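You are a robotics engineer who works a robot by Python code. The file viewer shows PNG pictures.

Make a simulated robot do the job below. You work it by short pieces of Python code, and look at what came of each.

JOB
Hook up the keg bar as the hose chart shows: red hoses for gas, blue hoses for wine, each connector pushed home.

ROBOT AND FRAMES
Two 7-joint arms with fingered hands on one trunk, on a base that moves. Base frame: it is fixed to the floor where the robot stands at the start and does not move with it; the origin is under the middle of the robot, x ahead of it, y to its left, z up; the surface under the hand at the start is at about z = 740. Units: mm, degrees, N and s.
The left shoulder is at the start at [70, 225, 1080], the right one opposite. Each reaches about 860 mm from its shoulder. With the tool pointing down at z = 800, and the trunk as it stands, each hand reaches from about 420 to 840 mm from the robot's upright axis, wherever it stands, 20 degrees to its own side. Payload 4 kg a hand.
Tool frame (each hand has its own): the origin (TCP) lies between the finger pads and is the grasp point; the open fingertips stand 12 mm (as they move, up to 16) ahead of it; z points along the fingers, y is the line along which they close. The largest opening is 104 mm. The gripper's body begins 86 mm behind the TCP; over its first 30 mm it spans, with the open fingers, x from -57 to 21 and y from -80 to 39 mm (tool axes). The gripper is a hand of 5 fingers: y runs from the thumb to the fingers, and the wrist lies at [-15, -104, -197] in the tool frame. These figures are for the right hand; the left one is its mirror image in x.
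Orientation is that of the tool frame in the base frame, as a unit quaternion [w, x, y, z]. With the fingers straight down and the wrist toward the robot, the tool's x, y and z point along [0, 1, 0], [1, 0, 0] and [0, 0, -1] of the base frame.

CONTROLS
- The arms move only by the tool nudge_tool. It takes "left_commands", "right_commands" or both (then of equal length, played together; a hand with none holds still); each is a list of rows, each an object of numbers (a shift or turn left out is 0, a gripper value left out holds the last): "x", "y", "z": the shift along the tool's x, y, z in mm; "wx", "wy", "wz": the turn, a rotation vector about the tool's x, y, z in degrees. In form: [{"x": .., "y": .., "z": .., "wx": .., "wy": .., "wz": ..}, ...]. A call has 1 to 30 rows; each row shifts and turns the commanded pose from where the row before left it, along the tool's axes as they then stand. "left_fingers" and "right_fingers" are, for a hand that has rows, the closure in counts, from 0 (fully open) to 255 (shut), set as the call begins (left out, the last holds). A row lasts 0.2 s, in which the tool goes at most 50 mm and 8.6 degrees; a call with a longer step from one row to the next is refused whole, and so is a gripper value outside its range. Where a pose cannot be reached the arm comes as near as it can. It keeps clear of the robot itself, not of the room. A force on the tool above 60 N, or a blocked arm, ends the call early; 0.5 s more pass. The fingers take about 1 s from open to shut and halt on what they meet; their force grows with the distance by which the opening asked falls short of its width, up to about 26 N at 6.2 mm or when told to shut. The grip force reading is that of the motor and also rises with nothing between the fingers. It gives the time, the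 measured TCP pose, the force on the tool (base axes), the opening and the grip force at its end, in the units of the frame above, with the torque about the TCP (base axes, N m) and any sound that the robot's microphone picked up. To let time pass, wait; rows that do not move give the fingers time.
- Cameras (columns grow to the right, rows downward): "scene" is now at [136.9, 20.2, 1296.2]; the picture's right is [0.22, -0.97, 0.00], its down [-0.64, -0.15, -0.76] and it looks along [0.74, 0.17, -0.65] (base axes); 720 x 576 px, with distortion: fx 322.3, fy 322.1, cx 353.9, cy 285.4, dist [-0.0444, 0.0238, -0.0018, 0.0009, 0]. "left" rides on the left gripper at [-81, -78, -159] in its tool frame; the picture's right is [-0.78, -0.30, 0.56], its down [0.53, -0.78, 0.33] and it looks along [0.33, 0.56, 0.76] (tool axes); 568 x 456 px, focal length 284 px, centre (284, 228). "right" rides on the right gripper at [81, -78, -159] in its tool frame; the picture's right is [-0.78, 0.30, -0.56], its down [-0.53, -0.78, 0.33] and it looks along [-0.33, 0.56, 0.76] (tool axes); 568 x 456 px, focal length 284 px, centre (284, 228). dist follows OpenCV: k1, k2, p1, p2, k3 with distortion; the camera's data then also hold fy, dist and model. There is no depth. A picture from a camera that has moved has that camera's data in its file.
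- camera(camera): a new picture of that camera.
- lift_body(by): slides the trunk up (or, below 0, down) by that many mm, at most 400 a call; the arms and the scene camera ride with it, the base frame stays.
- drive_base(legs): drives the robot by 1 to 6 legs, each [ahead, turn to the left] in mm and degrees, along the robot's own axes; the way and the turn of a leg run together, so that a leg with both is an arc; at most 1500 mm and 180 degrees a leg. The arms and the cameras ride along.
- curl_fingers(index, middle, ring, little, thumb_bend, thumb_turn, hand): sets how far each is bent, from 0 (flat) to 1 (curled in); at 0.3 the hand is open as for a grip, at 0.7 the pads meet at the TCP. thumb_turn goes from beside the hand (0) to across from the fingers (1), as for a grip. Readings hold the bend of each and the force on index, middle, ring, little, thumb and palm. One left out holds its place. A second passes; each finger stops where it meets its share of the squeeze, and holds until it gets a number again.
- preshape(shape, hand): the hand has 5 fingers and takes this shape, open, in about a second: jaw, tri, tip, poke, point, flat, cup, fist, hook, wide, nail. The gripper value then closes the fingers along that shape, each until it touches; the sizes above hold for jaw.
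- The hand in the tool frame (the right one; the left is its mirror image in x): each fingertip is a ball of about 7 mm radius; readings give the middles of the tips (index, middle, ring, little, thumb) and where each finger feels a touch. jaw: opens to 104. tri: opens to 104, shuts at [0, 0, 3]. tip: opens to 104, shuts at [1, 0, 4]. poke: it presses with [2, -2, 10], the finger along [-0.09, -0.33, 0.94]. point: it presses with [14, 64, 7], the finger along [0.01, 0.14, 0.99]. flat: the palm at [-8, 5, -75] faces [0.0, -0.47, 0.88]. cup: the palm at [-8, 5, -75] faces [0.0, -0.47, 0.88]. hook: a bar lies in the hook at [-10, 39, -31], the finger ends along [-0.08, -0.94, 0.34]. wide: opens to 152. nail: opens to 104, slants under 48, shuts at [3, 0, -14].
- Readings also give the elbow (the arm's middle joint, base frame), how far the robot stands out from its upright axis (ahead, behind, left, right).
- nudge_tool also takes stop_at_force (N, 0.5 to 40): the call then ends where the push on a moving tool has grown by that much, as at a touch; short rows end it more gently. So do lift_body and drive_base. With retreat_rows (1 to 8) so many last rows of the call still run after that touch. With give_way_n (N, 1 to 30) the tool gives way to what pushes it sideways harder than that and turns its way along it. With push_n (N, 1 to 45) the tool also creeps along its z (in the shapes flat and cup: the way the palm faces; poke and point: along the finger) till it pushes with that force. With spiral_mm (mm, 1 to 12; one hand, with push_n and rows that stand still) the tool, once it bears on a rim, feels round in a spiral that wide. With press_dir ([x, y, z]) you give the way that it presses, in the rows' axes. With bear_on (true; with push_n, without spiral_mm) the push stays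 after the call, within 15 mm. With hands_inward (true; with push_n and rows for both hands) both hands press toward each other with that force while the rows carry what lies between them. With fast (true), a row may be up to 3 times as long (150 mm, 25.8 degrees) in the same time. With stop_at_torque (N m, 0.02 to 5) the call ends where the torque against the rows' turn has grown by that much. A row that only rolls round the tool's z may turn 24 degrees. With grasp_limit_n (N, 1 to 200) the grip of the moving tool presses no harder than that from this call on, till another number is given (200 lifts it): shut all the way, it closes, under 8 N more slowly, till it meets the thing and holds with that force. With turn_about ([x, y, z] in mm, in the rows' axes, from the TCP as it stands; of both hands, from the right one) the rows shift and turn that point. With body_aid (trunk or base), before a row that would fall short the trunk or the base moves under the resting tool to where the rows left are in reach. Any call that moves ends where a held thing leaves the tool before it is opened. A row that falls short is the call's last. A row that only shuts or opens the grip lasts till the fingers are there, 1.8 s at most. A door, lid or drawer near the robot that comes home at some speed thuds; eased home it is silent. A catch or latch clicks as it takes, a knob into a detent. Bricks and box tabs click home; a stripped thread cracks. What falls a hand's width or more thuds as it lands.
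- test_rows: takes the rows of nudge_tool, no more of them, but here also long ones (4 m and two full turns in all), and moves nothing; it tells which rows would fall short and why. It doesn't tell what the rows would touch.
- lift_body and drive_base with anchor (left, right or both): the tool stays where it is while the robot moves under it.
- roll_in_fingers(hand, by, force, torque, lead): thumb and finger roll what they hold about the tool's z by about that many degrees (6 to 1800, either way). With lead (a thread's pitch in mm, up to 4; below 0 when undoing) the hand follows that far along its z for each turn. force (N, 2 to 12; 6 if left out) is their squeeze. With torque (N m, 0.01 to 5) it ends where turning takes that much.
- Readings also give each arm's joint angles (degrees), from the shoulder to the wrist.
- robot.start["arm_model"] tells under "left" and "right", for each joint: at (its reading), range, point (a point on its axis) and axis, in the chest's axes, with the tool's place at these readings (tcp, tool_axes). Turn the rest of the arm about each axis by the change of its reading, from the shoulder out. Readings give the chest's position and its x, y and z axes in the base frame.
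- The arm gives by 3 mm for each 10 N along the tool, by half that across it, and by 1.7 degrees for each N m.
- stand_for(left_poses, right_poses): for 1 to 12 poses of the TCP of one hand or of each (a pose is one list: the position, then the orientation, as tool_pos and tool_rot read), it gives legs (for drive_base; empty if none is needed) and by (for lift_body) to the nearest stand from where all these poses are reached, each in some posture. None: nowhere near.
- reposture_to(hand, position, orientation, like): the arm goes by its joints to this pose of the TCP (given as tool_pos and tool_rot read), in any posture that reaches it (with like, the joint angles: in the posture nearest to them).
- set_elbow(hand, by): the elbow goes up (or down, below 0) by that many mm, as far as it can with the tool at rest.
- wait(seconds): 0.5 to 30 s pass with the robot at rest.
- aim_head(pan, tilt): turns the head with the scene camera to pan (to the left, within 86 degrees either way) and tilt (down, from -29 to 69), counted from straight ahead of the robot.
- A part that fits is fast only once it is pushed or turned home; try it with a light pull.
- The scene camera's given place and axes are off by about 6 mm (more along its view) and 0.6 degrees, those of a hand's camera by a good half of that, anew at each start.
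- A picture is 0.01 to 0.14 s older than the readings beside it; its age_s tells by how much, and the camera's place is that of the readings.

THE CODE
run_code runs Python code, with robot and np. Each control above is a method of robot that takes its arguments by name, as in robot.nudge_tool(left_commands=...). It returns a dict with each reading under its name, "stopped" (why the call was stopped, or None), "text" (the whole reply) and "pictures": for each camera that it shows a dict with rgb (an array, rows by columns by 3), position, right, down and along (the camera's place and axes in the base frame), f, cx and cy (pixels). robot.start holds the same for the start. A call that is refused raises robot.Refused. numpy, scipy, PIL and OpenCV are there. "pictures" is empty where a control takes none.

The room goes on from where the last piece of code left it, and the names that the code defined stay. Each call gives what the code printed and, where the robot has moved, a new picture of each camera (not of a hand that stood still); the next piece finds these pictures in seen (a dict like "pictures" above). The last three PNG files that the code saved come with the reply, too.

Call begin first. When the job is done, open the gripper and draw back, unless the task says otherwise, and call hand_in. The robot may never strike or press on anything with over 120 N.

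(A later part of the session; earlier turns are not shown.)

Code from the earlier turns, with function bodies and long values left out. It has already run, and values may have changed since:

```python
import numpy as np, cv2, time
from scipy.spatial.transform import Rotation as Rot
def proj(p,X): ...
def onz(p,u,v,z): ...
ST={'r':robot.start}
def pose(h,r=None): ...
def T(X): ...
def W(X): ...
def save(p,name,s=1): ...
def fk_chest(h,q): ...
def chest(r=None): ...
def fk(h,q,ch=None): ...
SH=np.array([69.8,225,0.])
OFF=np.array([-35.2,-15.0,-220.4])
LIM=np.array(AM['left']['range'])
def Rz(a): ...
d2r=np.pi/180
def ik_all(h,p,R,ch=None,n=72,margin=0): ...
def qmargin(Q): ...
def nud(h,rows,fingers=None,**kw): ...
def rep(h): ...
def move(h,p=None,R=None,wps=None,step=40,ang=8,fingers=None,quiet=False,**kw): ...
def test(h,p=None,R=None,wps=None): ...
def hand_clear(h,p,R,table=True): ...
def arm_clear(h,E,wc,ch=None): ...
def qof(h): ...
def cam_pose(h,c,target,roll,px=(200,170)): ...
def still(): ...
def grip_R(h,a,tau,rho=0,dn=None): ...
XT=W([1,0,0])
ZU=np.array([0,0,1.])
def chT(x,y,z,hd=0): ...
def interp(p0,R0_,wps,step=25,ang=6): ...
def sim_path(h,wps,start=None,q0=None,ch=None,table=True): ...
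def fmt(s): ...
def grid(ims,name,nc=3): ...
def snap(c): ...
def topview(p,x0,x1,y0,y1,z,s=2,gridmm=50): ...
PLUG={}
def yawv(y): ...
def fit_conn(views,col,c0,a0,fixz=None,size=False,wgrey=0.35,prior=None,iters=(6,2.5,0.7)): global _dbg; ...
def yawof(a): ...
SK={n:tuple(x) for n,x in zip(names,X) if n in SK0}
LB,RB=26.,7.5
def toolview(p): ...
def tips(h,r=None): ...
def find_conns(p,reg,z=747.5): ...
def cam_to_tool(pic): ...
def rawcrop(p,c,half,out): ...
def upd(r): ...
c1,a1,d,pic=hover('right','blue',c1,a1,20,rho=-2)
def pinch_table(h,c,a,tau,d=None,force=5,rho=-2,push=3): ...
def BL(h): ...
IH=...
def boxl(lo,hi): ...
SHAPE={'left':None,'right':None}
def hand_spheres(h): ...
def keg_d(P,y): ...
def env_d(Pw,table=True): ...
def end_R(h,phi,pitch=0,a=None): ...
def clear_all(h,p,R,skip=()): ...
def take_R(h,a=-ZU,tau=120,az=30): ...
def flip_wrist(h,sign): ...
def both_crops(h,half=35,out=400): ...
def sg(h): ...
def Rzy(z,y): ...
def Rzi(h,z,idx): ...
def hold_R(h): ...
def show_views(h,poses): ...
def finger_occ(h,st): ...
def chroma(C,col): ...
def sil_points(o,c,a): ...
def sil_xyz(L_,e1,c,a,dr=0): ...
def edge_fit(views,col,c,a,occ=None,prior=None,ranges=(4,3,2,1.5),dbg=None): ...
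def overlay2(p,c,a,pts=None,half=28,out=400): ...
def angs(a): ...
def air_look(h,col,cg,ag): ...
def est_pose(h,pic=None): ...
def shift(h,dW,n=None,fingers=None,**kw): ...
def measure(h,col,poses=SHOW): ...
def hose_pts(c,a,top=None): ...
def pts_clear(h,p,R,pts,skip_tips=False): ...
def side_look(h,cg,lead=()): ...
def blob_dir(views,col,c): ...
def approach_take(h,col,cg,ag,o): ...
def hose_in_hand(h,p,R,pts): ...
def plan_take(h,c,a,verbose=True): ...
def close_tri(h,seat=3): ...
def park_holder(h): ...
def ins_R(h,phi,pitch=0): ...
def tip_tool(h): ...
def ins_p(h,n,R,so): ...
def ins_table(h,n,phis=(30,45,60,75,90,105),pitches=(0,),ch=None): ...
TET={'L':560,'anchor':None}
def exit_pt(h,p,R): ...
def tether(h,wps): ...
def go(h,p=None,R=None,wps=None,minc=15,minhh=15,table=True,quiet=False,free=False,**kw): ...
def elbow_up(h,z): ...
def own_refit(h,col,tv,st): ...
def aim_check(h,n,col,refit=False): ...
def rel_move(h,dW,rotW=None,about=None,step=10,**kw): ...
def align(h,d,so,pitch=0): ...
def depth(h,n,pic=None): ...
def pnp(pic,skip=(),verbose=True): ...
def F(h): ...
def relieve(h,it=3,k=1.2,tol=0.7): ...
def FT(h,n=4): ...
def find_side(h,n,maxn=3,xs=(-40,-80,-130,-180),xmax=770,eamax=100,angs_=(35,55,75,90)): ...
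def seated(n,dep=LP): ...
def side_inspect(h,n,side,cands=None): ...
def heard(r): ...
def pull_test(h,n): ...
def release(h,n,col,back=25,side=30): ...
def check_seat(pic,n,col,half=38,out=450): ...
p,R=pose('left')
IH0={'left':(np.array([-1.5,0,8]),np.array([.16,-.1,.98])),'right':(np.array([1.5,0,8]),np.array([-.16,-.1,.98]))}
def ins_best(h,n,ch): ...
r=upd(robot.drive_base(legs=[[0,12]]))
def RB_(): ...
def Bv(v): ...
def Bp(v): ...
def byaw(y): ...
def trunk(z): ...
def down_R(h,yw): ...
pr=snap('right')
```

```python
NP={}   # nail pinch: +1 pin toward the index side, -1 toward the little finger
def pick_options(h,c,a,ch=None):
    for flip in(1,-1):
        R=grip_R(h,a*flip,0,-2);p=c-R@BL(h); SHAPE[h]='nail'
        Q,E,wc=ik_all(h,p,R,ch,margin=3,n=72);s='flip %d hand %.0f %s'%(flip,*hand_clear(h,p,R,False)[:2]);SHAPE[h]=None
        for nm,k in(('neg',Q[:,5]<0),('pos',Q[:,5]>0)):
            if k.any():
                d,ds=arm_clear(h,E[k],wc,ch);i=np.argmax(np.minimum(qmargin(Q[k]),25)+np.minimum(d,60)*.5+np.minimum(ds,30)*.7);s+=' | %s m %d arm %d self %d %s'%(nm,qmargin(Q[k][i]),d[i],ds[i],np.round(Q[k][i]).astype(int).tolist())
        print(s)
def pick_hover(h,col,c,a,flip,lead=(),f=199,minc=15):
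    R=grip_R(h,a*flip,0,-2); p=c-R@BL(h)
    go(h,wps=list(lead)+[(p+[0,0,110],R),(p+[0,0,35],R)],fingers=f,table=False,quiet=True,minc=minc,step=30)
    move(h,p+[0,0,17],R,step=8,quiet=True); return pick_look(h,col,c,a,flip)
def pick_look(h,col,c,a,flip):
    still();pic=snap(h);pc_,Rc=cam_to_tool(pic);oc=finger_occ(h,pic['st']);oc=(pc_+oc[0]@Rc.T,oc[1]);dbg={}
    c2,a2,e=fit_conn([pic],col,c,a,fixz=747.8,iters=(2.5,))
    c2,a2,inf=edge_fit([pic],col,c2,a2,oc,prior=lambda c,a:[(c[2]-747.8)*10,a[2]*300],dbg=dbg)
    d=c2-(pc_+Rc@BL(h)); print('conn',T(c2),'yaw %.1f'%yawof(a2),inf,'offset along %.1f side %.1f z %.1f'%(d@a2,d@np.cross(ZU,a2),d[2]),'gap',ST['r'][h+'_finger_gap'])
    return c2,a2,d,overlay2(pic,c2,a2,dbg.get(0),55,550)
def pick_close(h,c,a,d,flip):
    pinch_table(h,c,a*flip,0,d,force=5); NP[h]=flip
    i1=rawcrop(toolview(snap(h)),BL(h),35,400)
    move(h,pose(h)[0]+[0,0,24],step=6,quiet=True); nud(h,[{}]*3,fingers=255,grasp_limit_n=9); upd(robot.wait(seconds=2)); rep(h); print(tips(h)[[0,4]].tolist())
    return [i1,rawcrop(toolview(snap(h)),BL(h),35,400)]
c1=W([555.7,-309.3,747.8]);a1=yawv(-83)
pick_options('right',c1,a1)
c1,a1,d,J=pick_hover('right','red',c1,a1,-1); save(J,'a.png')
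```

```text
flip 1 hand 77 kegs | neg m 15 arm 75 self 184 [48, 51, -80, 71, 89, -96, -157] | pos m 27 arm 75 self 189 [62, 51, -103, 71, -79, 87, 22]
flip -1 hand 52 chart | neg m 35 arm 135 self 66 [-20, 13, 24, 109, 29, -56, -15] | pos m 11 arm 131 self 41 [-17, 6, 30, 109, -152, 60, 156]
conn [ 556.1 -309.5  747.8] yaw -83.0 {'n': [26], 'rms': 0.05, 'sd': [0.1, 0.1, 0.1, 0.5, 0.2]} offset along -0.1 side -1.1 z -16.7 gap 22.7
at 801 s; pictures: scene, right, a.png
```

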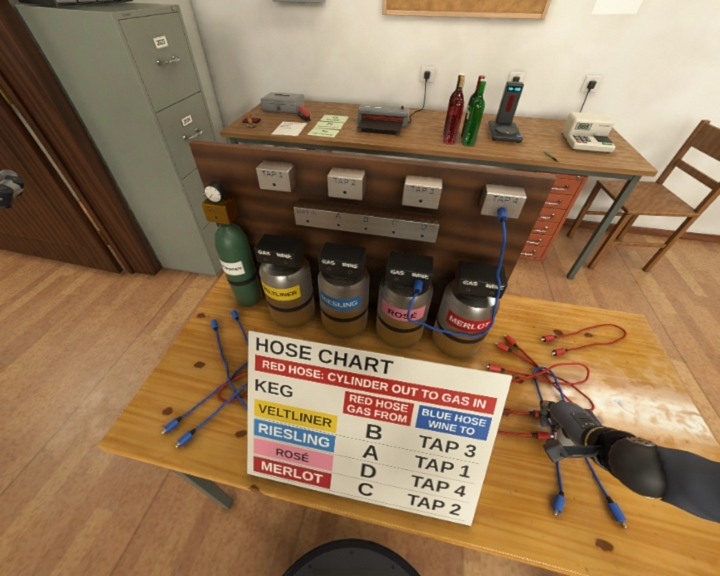

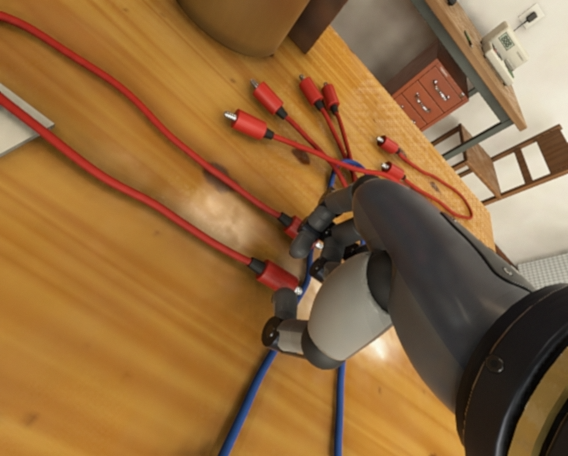

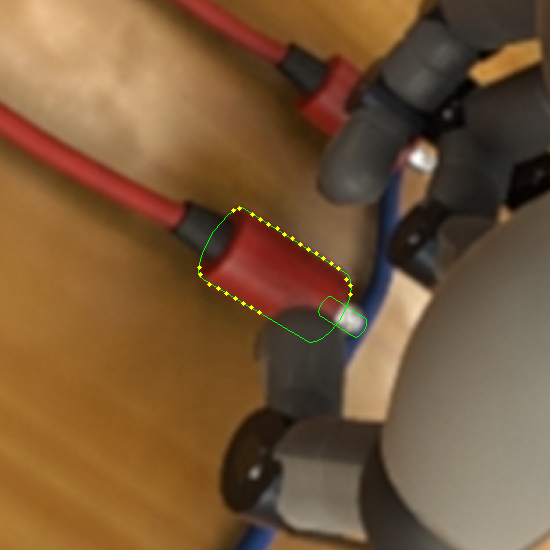

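```python
grid(pick_close('right',c1,a1,d,-1),'a.png')
```

```text
STOPPED: stopped in row 5 (right hand): the force on the tool changed by as much as was asked; the commanded pose now l
touch ball z 747.6 [-0.1  0.9  1. ]
right T [ 558.3 -311.6  733.1] F [-0.4 -0.7  2.2] gap 11.6 ff [7.2, 0.0, 0.0, 0.1, 5.5, 0.1] q [8, 78, -61, 109, -5, -33, 93] elbT [ 304.4 -511.  1145.5]
[[4.3, 12.0, -14.1], [2.2, -14.2, -14.6]]
right T [ 556.4 -313.2  755.8] F [-0.1 -0.5 -1. ] gap 10.6 ff [8.8, 0.0, 0.0, 0.1, 8.9, 0.1] q [8, 81, -60, 113, -2, -34, 92] elbT [ 304.2 -517.2 1162. ]
[[3.9, 12.0, -13.8], [2.2, -14.2, -14.6]]
at 810 s; pictures: scene, right, a.png
```

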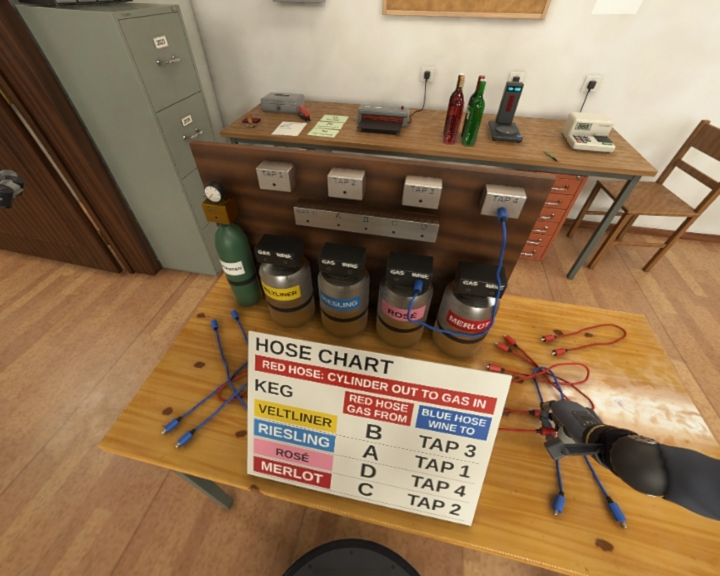

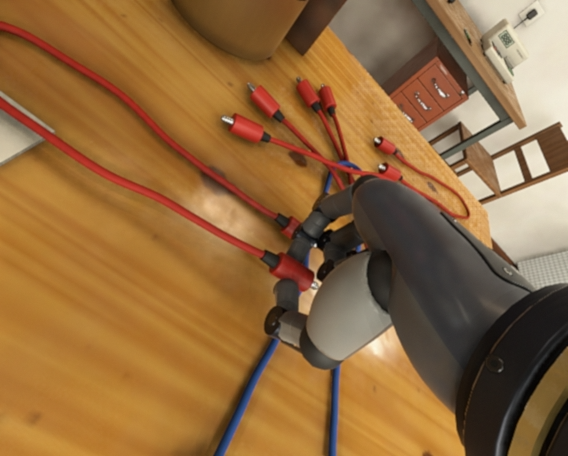

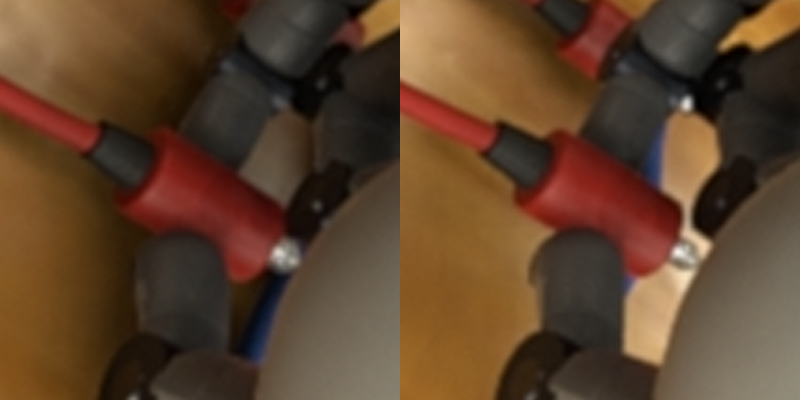

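```python
TET['L']=0
go('right',W([560,-325,860]),step=12,table=False,quiet=True); elbow_up('right',1280)
wps=[(W([585,-330,960]),down_R('right',140)),(W([600,-325,1030]),Rzi('right',W([.4,.2,-1]),W([-1,0,0])))]
print(fmt(sim_path('right',wps))); go('right',wps=wps,step=15,ang=6)
trunk(1420)
wps=[(W([610,-320,1300]),Rzi('right',W([.7,.7,-.3]),-ZU))]
print(fmt(sim_path('right',wps))); go('right',wps=wps,step=10,ang=5)
upd(robot.aim_head(pan=-35,tilt=45))
```

```text
hand 99 chart#0 arm 173 self 176 hh 702 jump 33 m 10 fail None q [-15, 131, -35, 106, 31, 50, 24]
right T [ 601.8 -325.1 1030.8] F [-0.3 -0.1  0. ] gap 10.4 ff [8.0, 0.0, 0.1, 0.0, 8.4, 0.0] q [-7, 125, -35, 105, 19, 48, 33] elbT [ 315.  -467.1 1404.6]
hand 173 pillar#2 arm 171 self 203 hh 752 jump 5 m 23 fail None q [23, 106, -47, 94, 6, 75, -11]
right T [ 610.3 -319.3 1299.3] F [ 0.3 -0.2 -0.8] gap 10.4 ff [8.3, 0.0, 0.1, 0.1, 8.7, 0.1] q [18, 107, -44, 94, 8, 76, -14] elbT [ 273.8 -519.3 1502.1]
at 825 s; pictures: scene, right, left
```

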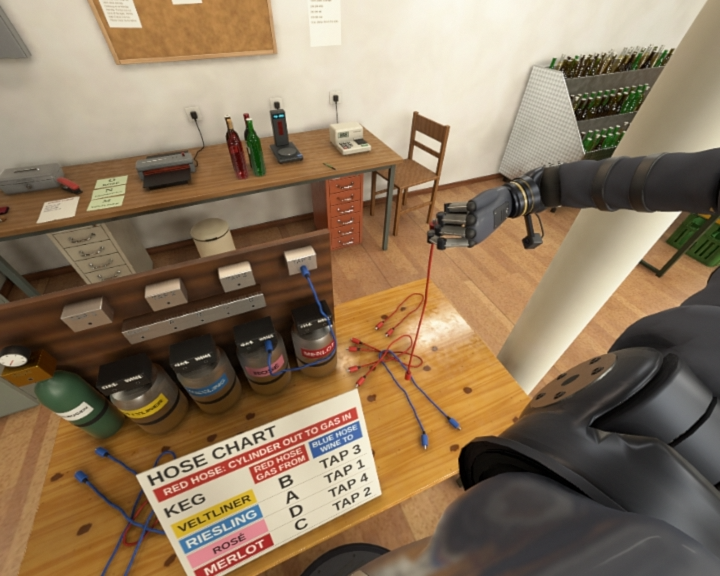

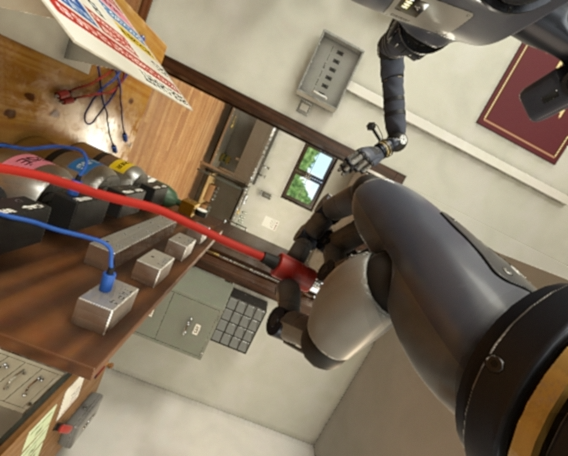

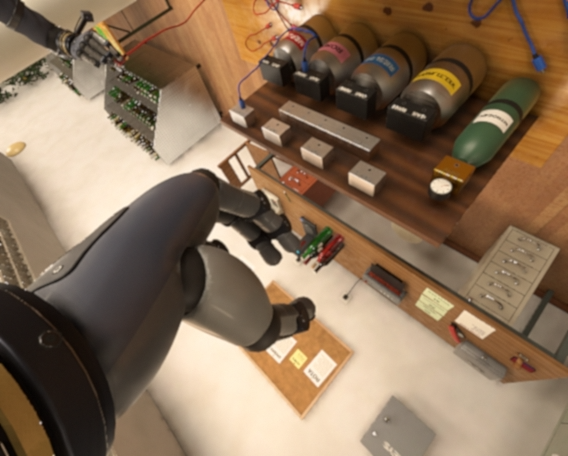

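```python
import inspect, types
print(rep('right')); print(rep('left'))
```

```text
crop (p, x0, y0, x1, y1, s, name)
Kof (p)
Rof (p)
ray (p, u, v)
proj (p, X)
onz (p, u, v, z)
onplane (p, u, v, P0, n)
tri (obs)
upd (r)
q2R (q)
R2q (R)
pose (h, r=None)
T (X)
W (X)
snap (c)
save (p, name, s=1)
fk_chest (h, q)
chest (r=None)
fk (h, q, ch=None)
Ry (a)
Rx (a)
Rz (a)
wrap (a)
ik_all (h, p, R, ch=None, n=72, margin=0)
qmargin (Q)
rows_for (p0, R0_, wps, step=40, ang=8)
nud (h, rows, fingers=None, **kw)
rep (h)
move (h, p=None, R=None, wps=None, step=40, ang=8, fingers=None, quiet=False, **kw)
test (h, p=None, R=None, wps=None)
camtool (h, pic)
box_d (P, lo, hi)
env_d (Pw, table=True)
hand_spheres (h)
hand_clear (h, p, R, table=True)
arm_clear (h, E, wc, ch=None)
best_post (h, p, R, ch=None, q0=None, margin=4, wq=0.15)
qof (h)
cam_pose (h, c, target, roll, px=(200, 170))
find_look (h, cT, tT, px=(200, 170), wq=0.3)
still ()
plen (p, pts, s=2.5, z=748)
grip_R (h, a, tau, rho=0, dn=None)
chT (x, y, z, hd=0)
interp (p0, R0_, wps, step=25, ang=6)
other (h)
body_spheres (h, p=None, R=None, E=None)
hh_clear (h, p, R, E=None, o=None)
sim_path (h, wps, start=None, q0=None, ch=None, table=True)
fmt (s)
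look (h, cT, tT, px=(200, 170), pick=0)
grid (ims, name, nc=3)
rectify (p, C, e1, e2, half=(20, 20), s=4)
find_hole (p, name, C, rad=12)
detect (views, names=None, thr=0.7, rad=12)
least_squares (fun, x0, jac='2-point', bounds=(-inf, inf), method='trf', ftol=1e-08, xtol=1e-08, gtol=1e-08, x_scale=None, loss='linear', f_scale=1.0, diff_step=None, tr_solver=None, tr_options=None, jac_sparsity=None, max_nfev=None, verbose=0, args=(), kwargs=None, callback=None, workers=None)
corr (p, c6, n6=None)
ba (views, OB, sp=0.8, sa=0.15)
updCT ()
topview (p, x0, x1, y0, y1, z, s=2, gridmm=50)
yawv (y)
colmap (img, col)
perp (a)
cyl_hull (p, c, a, t0, t1, r0, r1=None)
sdist (eq, pts)
fit_conn (views, col, c0, a0, fixz=None, size=False, wgrey=0.35, prior=None, iters=(6, 2.5, 0.7))
overlay (p, c, a, half=35, out=420, extra=())
yawof (a)
find_knot (p, C)
uncorr (p, c6)
settle (h, p, R, n=2, tol=0.8)
est_pose (h, pic=None)
toolview (p)
tips (h, r=None)
find_show (h, pT, xdirs, q0=None)
find_conns (p, reg, z=747.5)
locate (p, col, cT, rad=45, z=747.5)
cam_to_tool (pic)
hover (h, col, c, a, tau, dz=14, f=196, rho=0, show=True)
press_kw (h, dirW, n)
pinch_table (h, c, a, tau, d=None, force=5, rho=-2, push=3)
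inhand_img (h, pic=None, ca=None, out=450)
rawcrop (p, c, half, out)
BL (h)
fit_tool (pic, col, c0=None, a0=None)
desc (c, a)
F (h)
in_tool (pic, h, ref=None)
fit_multi (h, pics, col, c0=None, a0=None, shift=True)
air_align (h, col, cg, ag, Rl, show=True)
show_R (h, yw=65)
tether_max (h, wps, anchor)
aim_at (X)
measure (h, col, poses=[([470, 30, 1540], [-0.3, -1, 0], [-0.8, 0, 0.5]), ([470, 30, 1540], [-0.1, -1, 0], [-0.3, 0, -1])])
mark (p, Xs, s=2.5, col=(0, 255, 0), closed=False)
circ (x, y, z, r)
boxl (lo, hi)
seg (a, b, r0, r1=None, n=3)
finger_spheres (shape, op)
keg_d (P, y)
end_R (h, phi, pitch=0, a=None)
clear_all (h, p, R, skip=())
take_R (h, a=array([-0., -0., -1.]), tau=120, az=30)
flip_wrist (h, sign)
air_look (h, col, cg, ag)
both_crops (h, half=35, out=400)
sg (h)
Rzy (z, y)
Rzi (h, z, idx)
hold_R (h)
show_views (h, poses)
map_coordinates (input, coordinates, output=None, order=3, mode='constant', cval=0.0, prefilter=True)
finger_occ (h, st)
chroma (C, col)
sil_points (o, c, a)
sil_xyz (L_, e1, c, a, dr=0)
edge_fit (views, col, c, a, occ=None, prior=None, ranges=(4, 3, 2, 1.5), dbg=None)
overlay2 (p, c, a, pts=None, half=28, out=400)
angs (a)
shift (h, dW, n=None, fingers=None, **kw)
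hose_pts (c, a, top=None)
pts_clear (h, p, R, pts, skip_tips=False)
side_look (h, cg, lead=())
blob_dir (views, col, c)
plan_take (h, c, a, verbose=True)
approach_take (h, col, cg, ag, o)
hose_in_hand (h, p, R, pts)
close_tri (h, seat=3)
park_holder (h)
ins_R (h, phi, pitch=0)
tip_tool (h)
ins_p (h, n, R, so)
ins_table (h, n, phis=(30, 45, 60, 75, 90, 105), pitches=(0,), ch=None)
exit_pt (h, p, R)
tether (h, wps)
elbow_up (h, z)
own_refit (h, col, tv, st)
aim_check (h, n, col, refit=False)
rel_move (h, dW, rotW=None, about=None, step=10, **kw)
align (h, d, so, pitch=0)
depth (h, n, pic=None)
pnp (pic, skip=(), verbose=True)
find_side (h, n, maxn=3, xs=(-40, -80, -130, -180), xmax=770, eamax=100, angs_=(35, 55, 75, 90))
relieve (h, it=3, k=1.2, tol=0.7)
FT (h, n=4)
seated (n, dep=9.0)
side_inspect (h, n, side, cands=None)
heard (r)
pull_test (h, n)
release (h, n, col, back=25, side=30)
check_seat (pic, n, col, half=38, out=450)
ins_best (h, n, ch)
RB_ ()
Bv (v)
Bp (v)
byaw (y)
trunk (z)
down_R (h, yw)
pick_options (h, c, a, ch=None)
pick_hover (h, col, c, a, flip, lead=(), f=199, minc=15)
pick_look (h, col, c, a, flip)
pick_close (h, c, a, d, flip)
right T [ 610.4 -319.1 1299.3] F [ 0.2 -0.4  0.6] gap 10.4 ff [8.3, 0.1, 0.0, 0.1, 8.6, 0.1] q [18, 107, -44, 94, 8, 76, -13] elbT [ 273.8 -519.3 1502.1]
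None
left T [ 463.9  487.1 1469.4] F [ 0.7 -0.1  0.8] gap 31.9 ff [0.0, 0.1, 0.1, 0.0, 0.0, 0.0] q [85, 98, -51, 113, 123, -67, -120] elbT [  21.9  548.2 1433.9]
None
at 825 s; pictures: none, as the robot has not moved
```

```python
ps=snap('scene'); save(ps,'s.png',1.5)
```

```text
at 828 s; pictures: s.png
```

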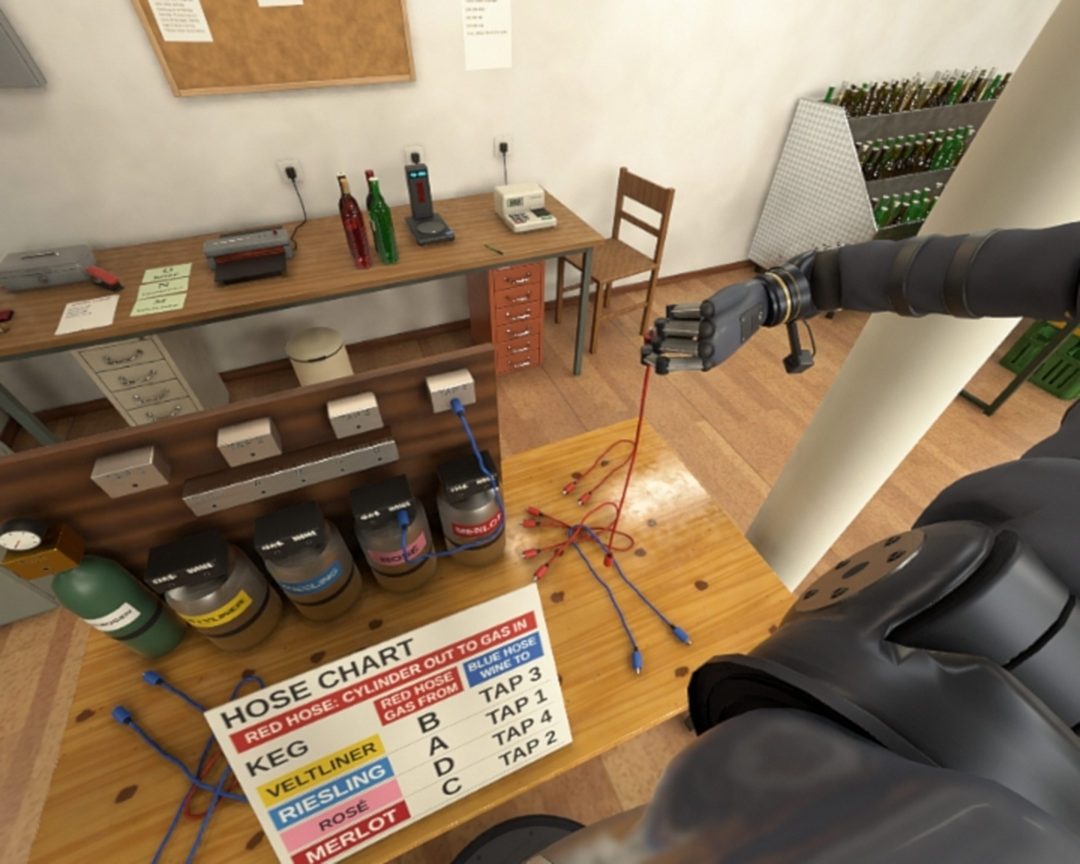

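```python
h='right'
R0=pose(h)[1]
for Rf,nm in((hold_R(h),'hold'),(Rzi(h,W([.6,1,-.1]),-ZU),'b'),(Rzi(h,W([.7,.7,-.3]),-ZU),'same')):
    wps=[(W([570,-319,1600]),Rf),(W([470,-20,1600]),Rf)]
    s=sim_path(h,wps); print(nm,fmt(s),test(h,wps=wps)['text'][:200])
print(chest()[0])
```

```text
hold hand 153 pillar#2 arm 165 self 109 hh 445 jump 155 m 12 fail None q [34, 23, -36, 131, 63, 30, 107] every row is in reach
right fingertips at the last pose, as now bent (base frame): [[452.0, 52.0, 1596.0], [456.0, 5.0, 1608.0], [457.0, -1.0, 1624.0], [457.0, -6.0, 1636.0], [477.0, 46.0, 1596.0]]
b hand 157 pillar#2 arm 222 self 142 hh 440 jump 155 m 4 fail None q [-59, 143, 48, 135, 108, 105, 89] every row is in reach
right fingertips at the last pose, as now bent (base frame): [[451.0, 54.0, 1597.0], [447.0, 8.0, 1613.0], [447.0, 3.0, 1630.0], [447.0, -1.0, 1642.0], [474.0, 44.0, 1598.0]]
same hand 174 pillar#2 arm 224 self 180 hh 549 jump 153 m 1 fail 21 q [-25, 119, 11, 143, 108, 91, 100] every row is in reach
right fingertips at the last pose, as now bent (base frame): [[449.0, 58.0, 1600.0], [437.0, 18.0, 1625.0], [438.0, 16.0, 1642.0], [438.0, 14.0, 1655.0], [469.0, 43.0, 1601.0]]
[  97.9   17.4 1418.6]
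at 829 s; pictures: scene
```

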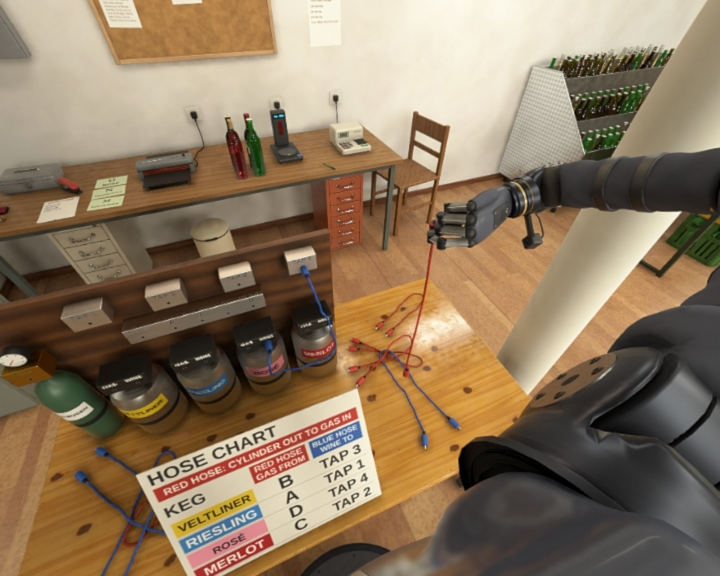

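```python
print([ (j['range']) for j in robot.start['arm_model']['right']['joints']] if 'joints' in robot.start['arm_model']['right'] else robot.start['arm_model']['right'].keys())
def trace(h,wps,start=None,q0=None,every=3):
    p0,R0_=start or pose(h); q=qof(h) if q0 is None else q0
    for k,(p,R) in enumerate(interp(p0,R0_,wps)):
        Q,E,wc=ik_all(h,p,R,None,n=120)
        if len(Q)==0: print(k,'fail');break
        cost=np.linalg.norm(Q-q,axis=1)+np.maximum(0,15-qmargin(Q))*1.5;i=np.argmin(cost);j=np.abs(Q[i]-q).max();q=Q[i]
        if k%every==0 or j>20: print(k,np.round(T(p)).astype(int).tolist(),np.round(q).astype(int).tolist(),'m %d j %d'%(qmargin(q),j))
trace(h,[(W([570,-319,1600]),hold_R(h)),(W([470,-20,1600]),hold_R(h))])
```

```text
dict_keys(['at', 'range', 'point', 'axis', 'slides', 'tcp', 'tool_axes'])
0 [607, -319, 1322] [16, 70, -52, 86, 59, 94, 142] m 21 j 155
3 [598, -319, 1392] [12, 75, -41, 95, 61, 90, 146] m 25 j 3
6 [589, -319, 1461] [7, 79, -29, 103, 64, 86, 150] m 21 j 4
9 [579, -319, 1531] [5, 83, -19, 108, 69, 82, 155] m 17 j 2
12 [570, -319, 1600] [17, 85, -20, 111, 75, 78, 159] m 13 j 6
15 [547, -250, 1600] [19, 73, -18, 121, 71, 64, 148] m 23 j 4
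18 [524, -181, 1600] [26, 59, -21, 128, 68, 51, 136] m 16 j 5
21 [501, -112, 1600] [30, 42, -26, 132, 65, 38, 124] m 12 j 5
24 [478, -43, 1600] [33, 27, -33, 132, 62, 30, 112] m 12 j 5
at 829 s; pictures: none, as the robot has not moved
```

```python
print(qof(h), LIM.tolist())
p,R,pts=fk(h,qof(h)); print(p,pose(h)[0]); print(Rot.from_matrix(R.T@pose(h)[1]).magnitude()/d2r)
Q,E,wc=ik_all(h,*pose(h),n=120); i=np.argmin(np.linalg.norm(Q-qof(h),axis=1)); print(Q[i])
print(T(pose(h)[1].T)); print(T(hold_R(h).T))
```

```text
[ 17.6 106.8 -44.4  93.5   8.   75.6 -13.4] [[-66.0, 170.0], [-23.0, 147.0], [-147.0, 147.0], [2.0, 144.0], [-164.0, 164.0], [-115.0, 115.0], [-172.0, 172.0]]
[ 656.2 -209.3 1298.5] [ 656.5 -208.3 1299.3]
0.09937254688949897
[ 17.3  68.3 -55.4  82.4  58.8  94.9 140.7]
[[-0.2 -0.2 -1. ]
 [-0.7  0.7  0. ]
 [ 0.7  0.7 -0.3]]
[[ 0.   0.  -1. ]
 [-0.9  0.4  0. ]
 [ 0.4  0.9  0. ]]
at 829 s; pictures: none, as the robot has not moved
```

```python
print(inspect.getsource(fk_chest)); print(SH,OFF)
out=fk_chest('left',np.zeros(7)); R0=np.array(out[1]); np.set_printoptions(precision=3); print(R0)
for hh in('left','right'):
    Q,E,wc=ik_all(hh,*pose(hh),n=360); i=np.argmin(np.linalg.norm(Q-qof(hh),axis=1)); print(Q[i],qof(hh))
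    p,R,_=fk(hh,Q[0]); print(p-pose(hh)[0],Rot.from_matrix(R.T@pose(hh)[1]).magnitude()/d2r)
np.set_printoptions(precision=1)
# list of globals the helpers rely on, to avoid overwriting them
import builtins
used=set()
def names(co):
    s=set(co.co_names)
    for c_ in co.co_consts:
        if isinstance(c_,types.CodeType): s|=names(c_)
    return s
for k,v in list(globals().items()):
    if isinstance(v,types.FunctionType) and v.__globals__ is globals(): used|=names(v.__code__)
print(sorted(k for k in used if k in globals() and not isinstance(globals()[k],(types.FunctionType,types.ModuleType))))
```

```text
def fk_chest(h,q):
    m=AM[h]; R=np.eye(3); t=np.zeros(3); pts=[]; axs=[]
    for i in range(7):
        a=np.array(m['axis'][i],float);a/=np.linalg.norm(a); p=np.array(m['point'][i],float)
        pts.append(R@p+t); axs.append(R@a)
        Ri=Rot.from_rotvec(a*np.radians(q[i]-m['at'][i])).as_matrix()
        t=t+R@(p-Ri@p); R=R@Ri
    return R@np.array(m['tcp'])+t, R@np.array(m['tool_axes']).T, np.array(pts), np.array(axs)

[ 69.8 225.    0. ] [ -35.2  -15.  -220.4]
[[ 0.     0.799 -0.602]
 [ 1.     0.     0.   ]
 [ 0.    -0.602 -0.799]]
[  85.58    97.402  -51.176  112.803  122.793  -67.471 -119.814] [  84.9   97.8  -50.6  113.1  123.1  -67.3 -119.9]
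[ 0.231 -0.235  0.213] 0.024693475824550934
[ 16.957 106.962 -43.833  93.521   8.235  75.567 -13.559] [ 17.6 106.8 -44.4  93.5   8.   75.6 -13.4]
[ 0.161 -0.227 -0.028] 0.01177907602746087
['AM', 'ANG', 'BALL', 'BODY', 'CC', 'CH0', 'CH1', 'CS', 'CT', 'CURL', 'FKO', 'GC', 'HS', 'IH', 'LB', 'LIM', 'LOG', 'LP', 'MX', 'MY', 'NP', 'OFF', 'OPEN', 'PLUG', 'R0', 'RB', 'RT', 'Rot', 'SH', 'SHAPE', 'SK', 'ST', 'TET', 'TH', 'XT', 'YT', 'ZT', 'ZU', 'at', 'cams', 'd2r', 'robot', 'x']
at 829 s; pictures: none, as the robot has not moved
```

```python
R0_BAK=R0.copy()
for Rf,nm in((hold_R(h),'hold'),(Rzi(h,W([.6,1,-.1]),-ZU),'b'),(Rzi(h,W([.7,.7,-.3]),-ZU),'same')):
    wps=[(W([570,-319,1600]),Rf),(W([470,-20,1600]),Rf)]
    s=sim_path(h,wps); print(nm,fmt(s),test(h,wps=wps)['text'][:30])
```

```text
hold hand 153 pillar#2 arm 151 self 192 hh 445 jump 6 m 5 fail None q [5, 128, 15, 123, 45, 59, -5] every row is in reach
right fi
b hand 157 pillar#2 arm 154 self 184 hh 440 jump 6 m 13 fail None q [14, 131, 12, 126, 45, 50, 2] every row is in reach
right fi
same hand 174 pillar#2 arm 172 self 172 hh 432 jump 6 m 13 fail None q [21, 134, 16, 127, 32, 38, 32] every row is in reach
right fi
at 829 s; pictures: scene
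```

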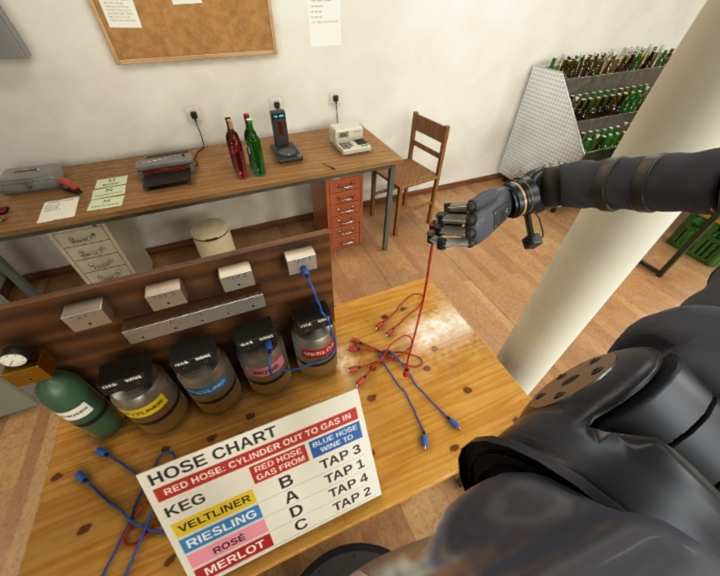

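```python
Rf=Rzi(h,W([.6,1,-.1]),-ZU)
go(h,wps=[(W([570,-319,1600]),Rf),(W([470,-20,1600]),Rf)],step=22,ang=6)
upd(robot.aim_head(pan=-8,tilt=55)); upd(robot.wait(seconds=2))
ps=snap('scene'); save(ps,'s.png',1.5)
```

```text
right T [ 470.3  -18.5 1599.3] F [ 0.3  1.2 -0.8] gap 10.0 ff [8.5, 0.0, 0.0, 0.1, 8.6, 0.0] q [14, 131, 11, 126, 46, 50, 1] elbT [ 237.1 -452.8 1640.7]
at 839 s; pictures: scene, right, s.png
```

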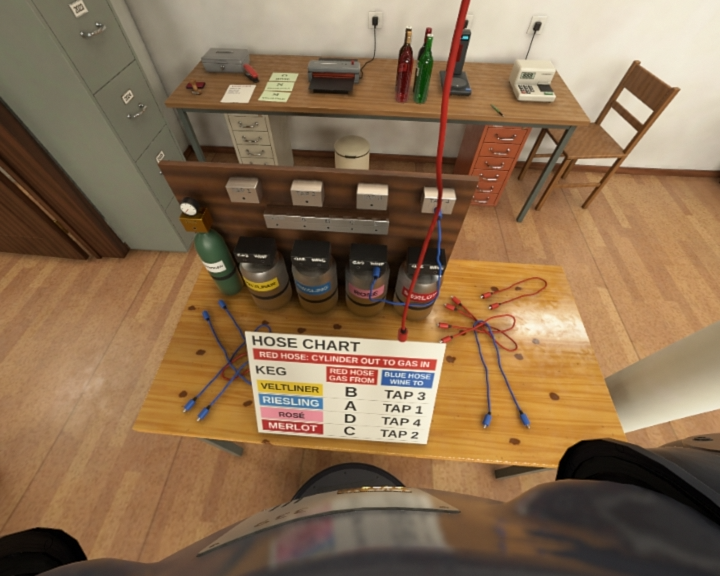

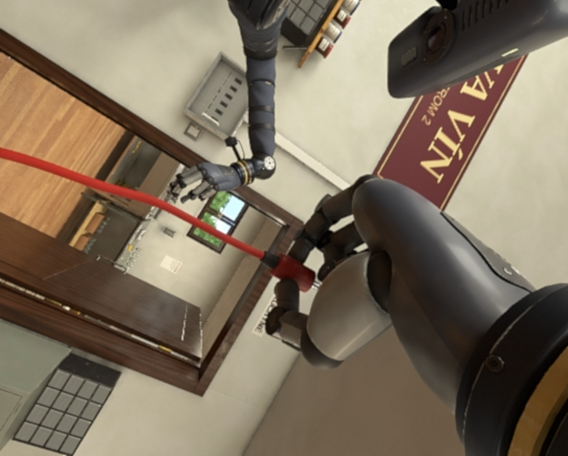

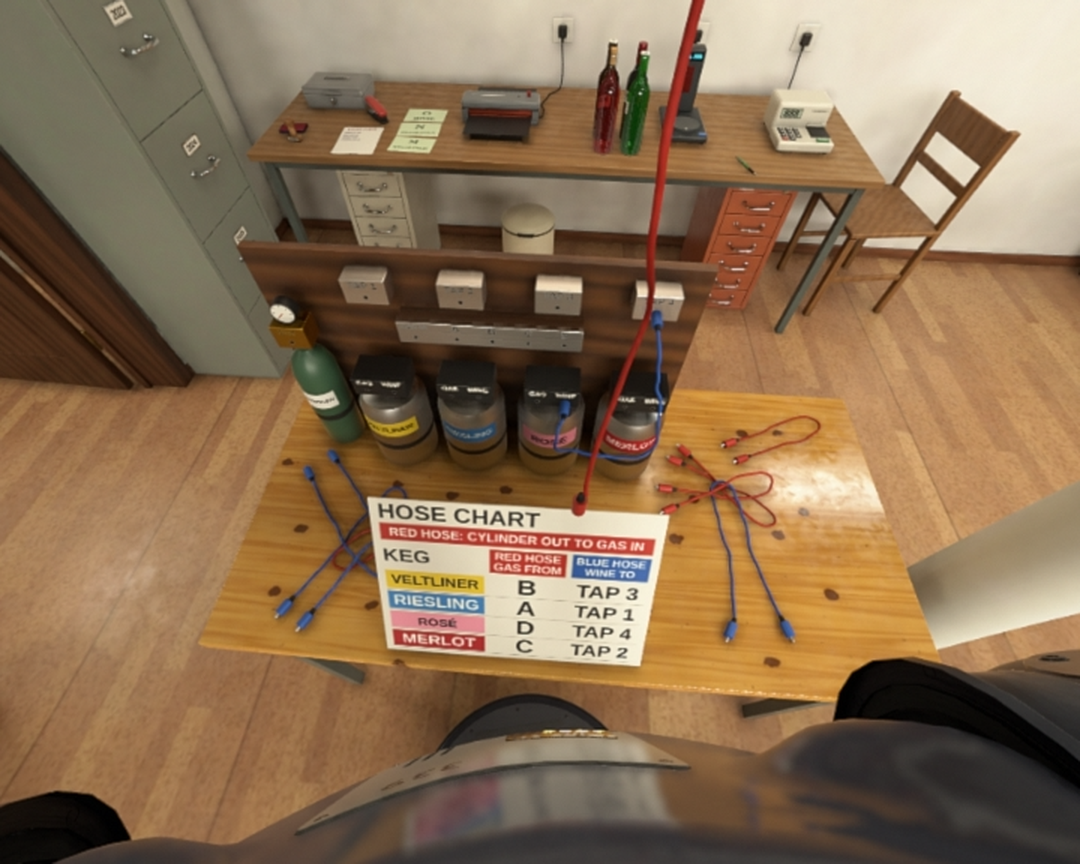

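```python
cg=onz(ps,403,336,1160); print(T(cg))
h='left'; col='red'
nud(h,[{}]*2,fingers=165)
pic=side_look(h,cg); ps=snap('scene'); rep(h)
save(pic,'p.png',1.5)
```

```text
[ 449.1  -46.4 1160. ]
Traceback (most recent call last):
  File "code117", line 4, in <module>
    pic=side_look(h,cg); ps=snap('scene'); rep(h)
  File "code74", line 27, in side_look
    raise RuntimeError('no side look')
RuntimeError: no side look
at 843 s; pictures: scene, left
```

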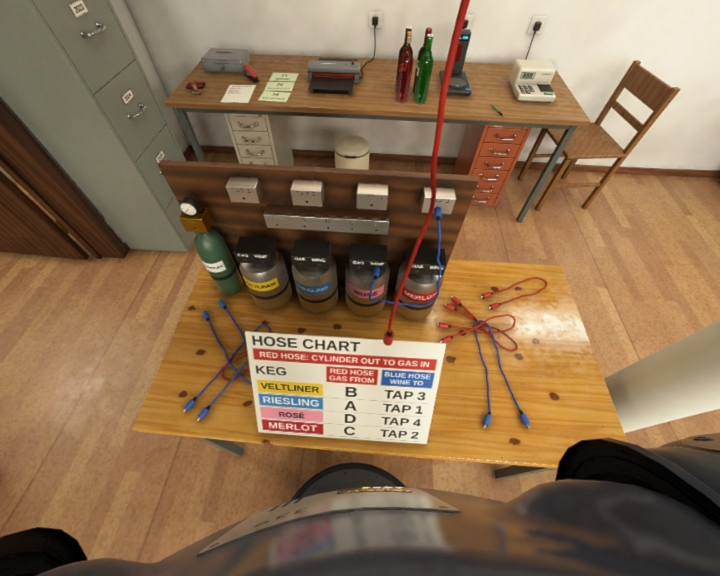

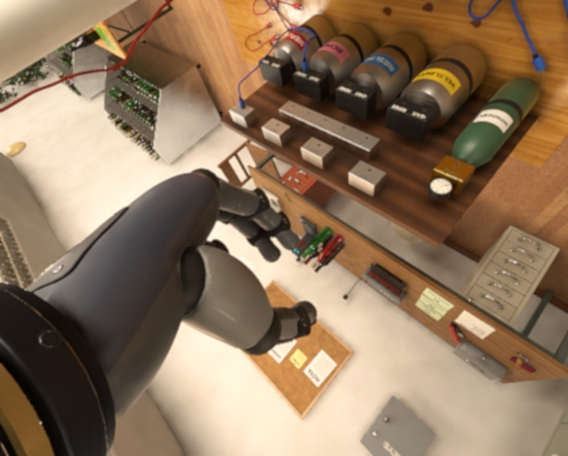

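```python
upd(robot.wait(seconds=6)); ps=snap('scene'); 
def side_cands(h,cg,lead=(),n=10):
    line=np.array([cg+[0,0,z] for z in range(-30,500,10)]); best=[]
    for az in(60,80,100,120):
      for el in(0,15):
        d=yawv(-az*sg(h))*np.cos(el*d2r)+ZU*np.sin(el*d2r)
        for roll in range(0,360,15):
            p,R=cam_pose(h,cg+d*240,cg,roll,(200,190))
            if pts_clear(h,p,R,line)<35 or hand_clear(h,p,R)[0]<40: continue
            Q,E,wc=ik_all(h,p,R,margin=10,n=36); Q=Q[Q[:,5]<-15]
            if len(Q)==0: continue
            best.append((np.abs(Q-qof(h)).max(1).min()+el,p,R,az,el,roll))
    best.sort(key=lambda t:t[0]); print(len(best))
    for sc,p,R,az,el,roll in best[:n]:
        wps=list(lead)+[(p,R)]; s=sim_path(h,wps)
        print(az,el,roll,np.round(T(p)),fmt(s),'line %.0f'%min(pts_clear(h,p_,R_,line) for p_,R_ in interp(*(lead[-1] if lead else pose(h)),[(p,R)])))
    return best
cg=W([450,-30,1160]); b=side_cands(h,cg); save(ps,'s.png',1)
```

```text
145
100 0 315 [ 481.   40. 1222.] hand 157 chart#0 arm 209 self 173 hh 295 jump 42 m 5 fail None q [42, 47, -68, 119, 142, -32, -155] line 46
100 0 330 [ 464.   37. 1231.] hand 155 chart#0 arm 222 self 173 hh 298 jump 35 m 6 fail None q [37, 48, -63, 125, 131, -31, -161] line 44
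100 0 300 [ 496.   42. 1209.] hand 158 chart#0 arm 191 self 136 hh 296 jump 63 m 13 fail None q [25, 35, -44, 114, 121, -47, -125] line 52
100 0 285 [ 506.   44. 1192.] hand 160 chart#0 arm 171 self 126 hh 303 jump 27 m 16 fail None q [24, 32, -42, 109, 122, -51, -114] line 60
100 0 270 [ 512.   45. 1174.] hand 147 chart#17 arm 148 self 133 hh 312 jump 36 m 18 fail None q [28, 34, -49, 103, 131, -48, -108] line 68
100 0 255 [ 513.   45. 1154.] hand 125 chart#2 arm 123 self 128 hh 322 jump 40 m 20 fail None q [28, 32, -49, 99, 134, -49, -98] line 73
100 0 240 [ 509.   44. 1135.] hand 100 chart#2 arm 98 self 124 hh 331 jump 49 m 21 fail None q [27, 31, -50, 95, 136, -50, -88] line 75
100 0 225 [ 500.   43. 1117.] hand 77 chart#2 arm 75 self 134 hh 336 jump 20 m 16 fail None q [31, 34, -60, 92, 148, -46, -85] line 70
100 0 210 [ 487.   41. 1102.] hand 59 chart#2 arm 57 self 122 hh 340 jump 22 m 22 fail None q [24, 31, -54, 91, 141, -48, -69] line 65
80 0 300 [ 502.   25. 1223.] hand 120 chart#0 arm 188 self 127 hh 297 jump 65 m 19 fail None q [38, 29, -50, 99, 132, -68, -147] line 46
at 849 s; pictures: scene, s.png
```

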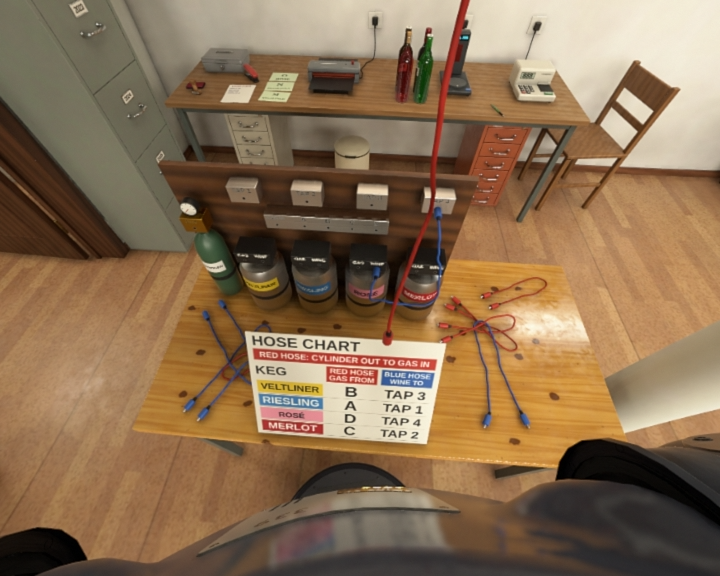

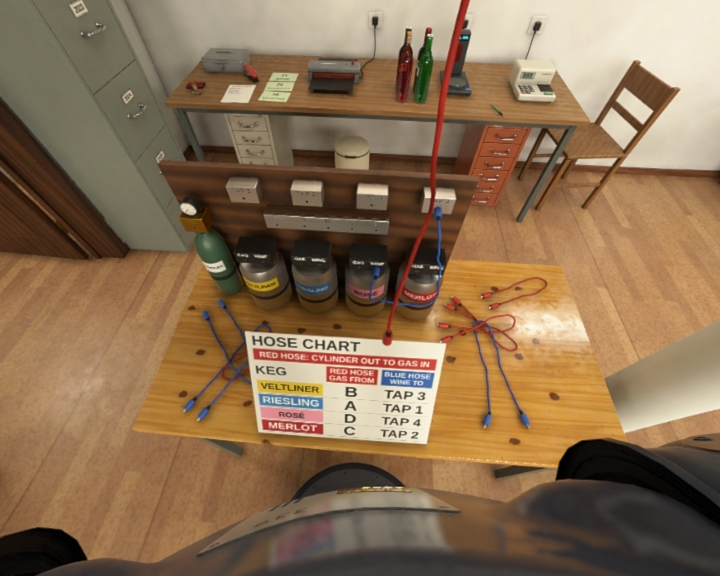

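```python
cg=onz(ps,387,338,1160); print(T(cg))
trace(h,[(b[4][1],b[4][2])],every=2)
for lead in ([(W([560,300,1300]),b[4][2])],[(W([600,400,1300]),pose(h)[1])],[(W([620,300,1300]),b[4][2])]):
    print(fmt(sim_path(h,lead+[(b[4][1],b[4][2])])))
```

```text
[ 443.8  -21.7 1160. ]
0 [466, 467, 1456] [86, 97, -54, 115, 124, -66, -117] m 28 j 3
2 [470, 427, 1429] [70, 97, -44, 118, 129, -61, -115] m 25 j 8
4 [475, 387, 1402] [63, 95, -41, 121, 132, -57, -112] m 22 j 14
6 [479, 347, 1375] [32, 93, -15, 124, 135, -52, -110] m 20 j 36
8 [484, 306, 1348] [31, 81, -15, 125, 127, -55, -100] m 18 j 4
10 [488, 266, 1321] [31, 71, -18, 126, 122, -56, -94] m 18 j 4
12 [492, 226, 1295] [33, 66, -27, 125, 122, -52, -94] m 19 j 4
14 [497, 186, 1268] [34, 60, -35, 123, 123, -49, -95] m 21 j 3
16 [501, 146, 1241] [35, 54, -42, 119, 125, -46, -98] m 24 j 3
18 [506, 105, 1214] [34, 47, -48, 114, 129, -44, -103] m 29 j 3
20 [510, 65, 1187] [31, 39, -50, 107, 131, -46, -107] m 32 j 5
hand 147 chart#17 arm 148 self 109 hh 350 jump 25 m 15 fail None q [21, 27, -37, 103, 120, -56, -101]
hand 147 chart#17 arm 148 self 133 hh 339 jump 52 m 25 fail None q [28, 34, -49, 103, 131, -48, -108]
hand 147 chart#17 arm 148 self 122 hh 351 jump 12 m 15 fail None q [25, 31, -43, 103, 125, -52, -104]
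at 849 s; pictures: none, as the robot has not moved
```

```python
pic=side_look(h,cg,lead=[(W([620,300,1300]),b[4][2])]); ps=snap('scene'); rep(h)
save(pic,'p.png',1.5)
def red_near(pic,guess,col,rad=60):
    uv=proj(pic,guess); return uv
print(proj(pic,cg))
```

```text
left T [ 474.    48.  1221.5] F [ 0.7 -0.5 -0.5] gap 36.5 ff [0.0, 0.0, 0.1, 0.0, 0.0, 0.0] q [19, 37, -39, 121, 116, -48, -135] elbT [ 180.5  440.8 1167.8]
[367.7 192.6]
at 854 s; pictures: scene, left, p.png
```

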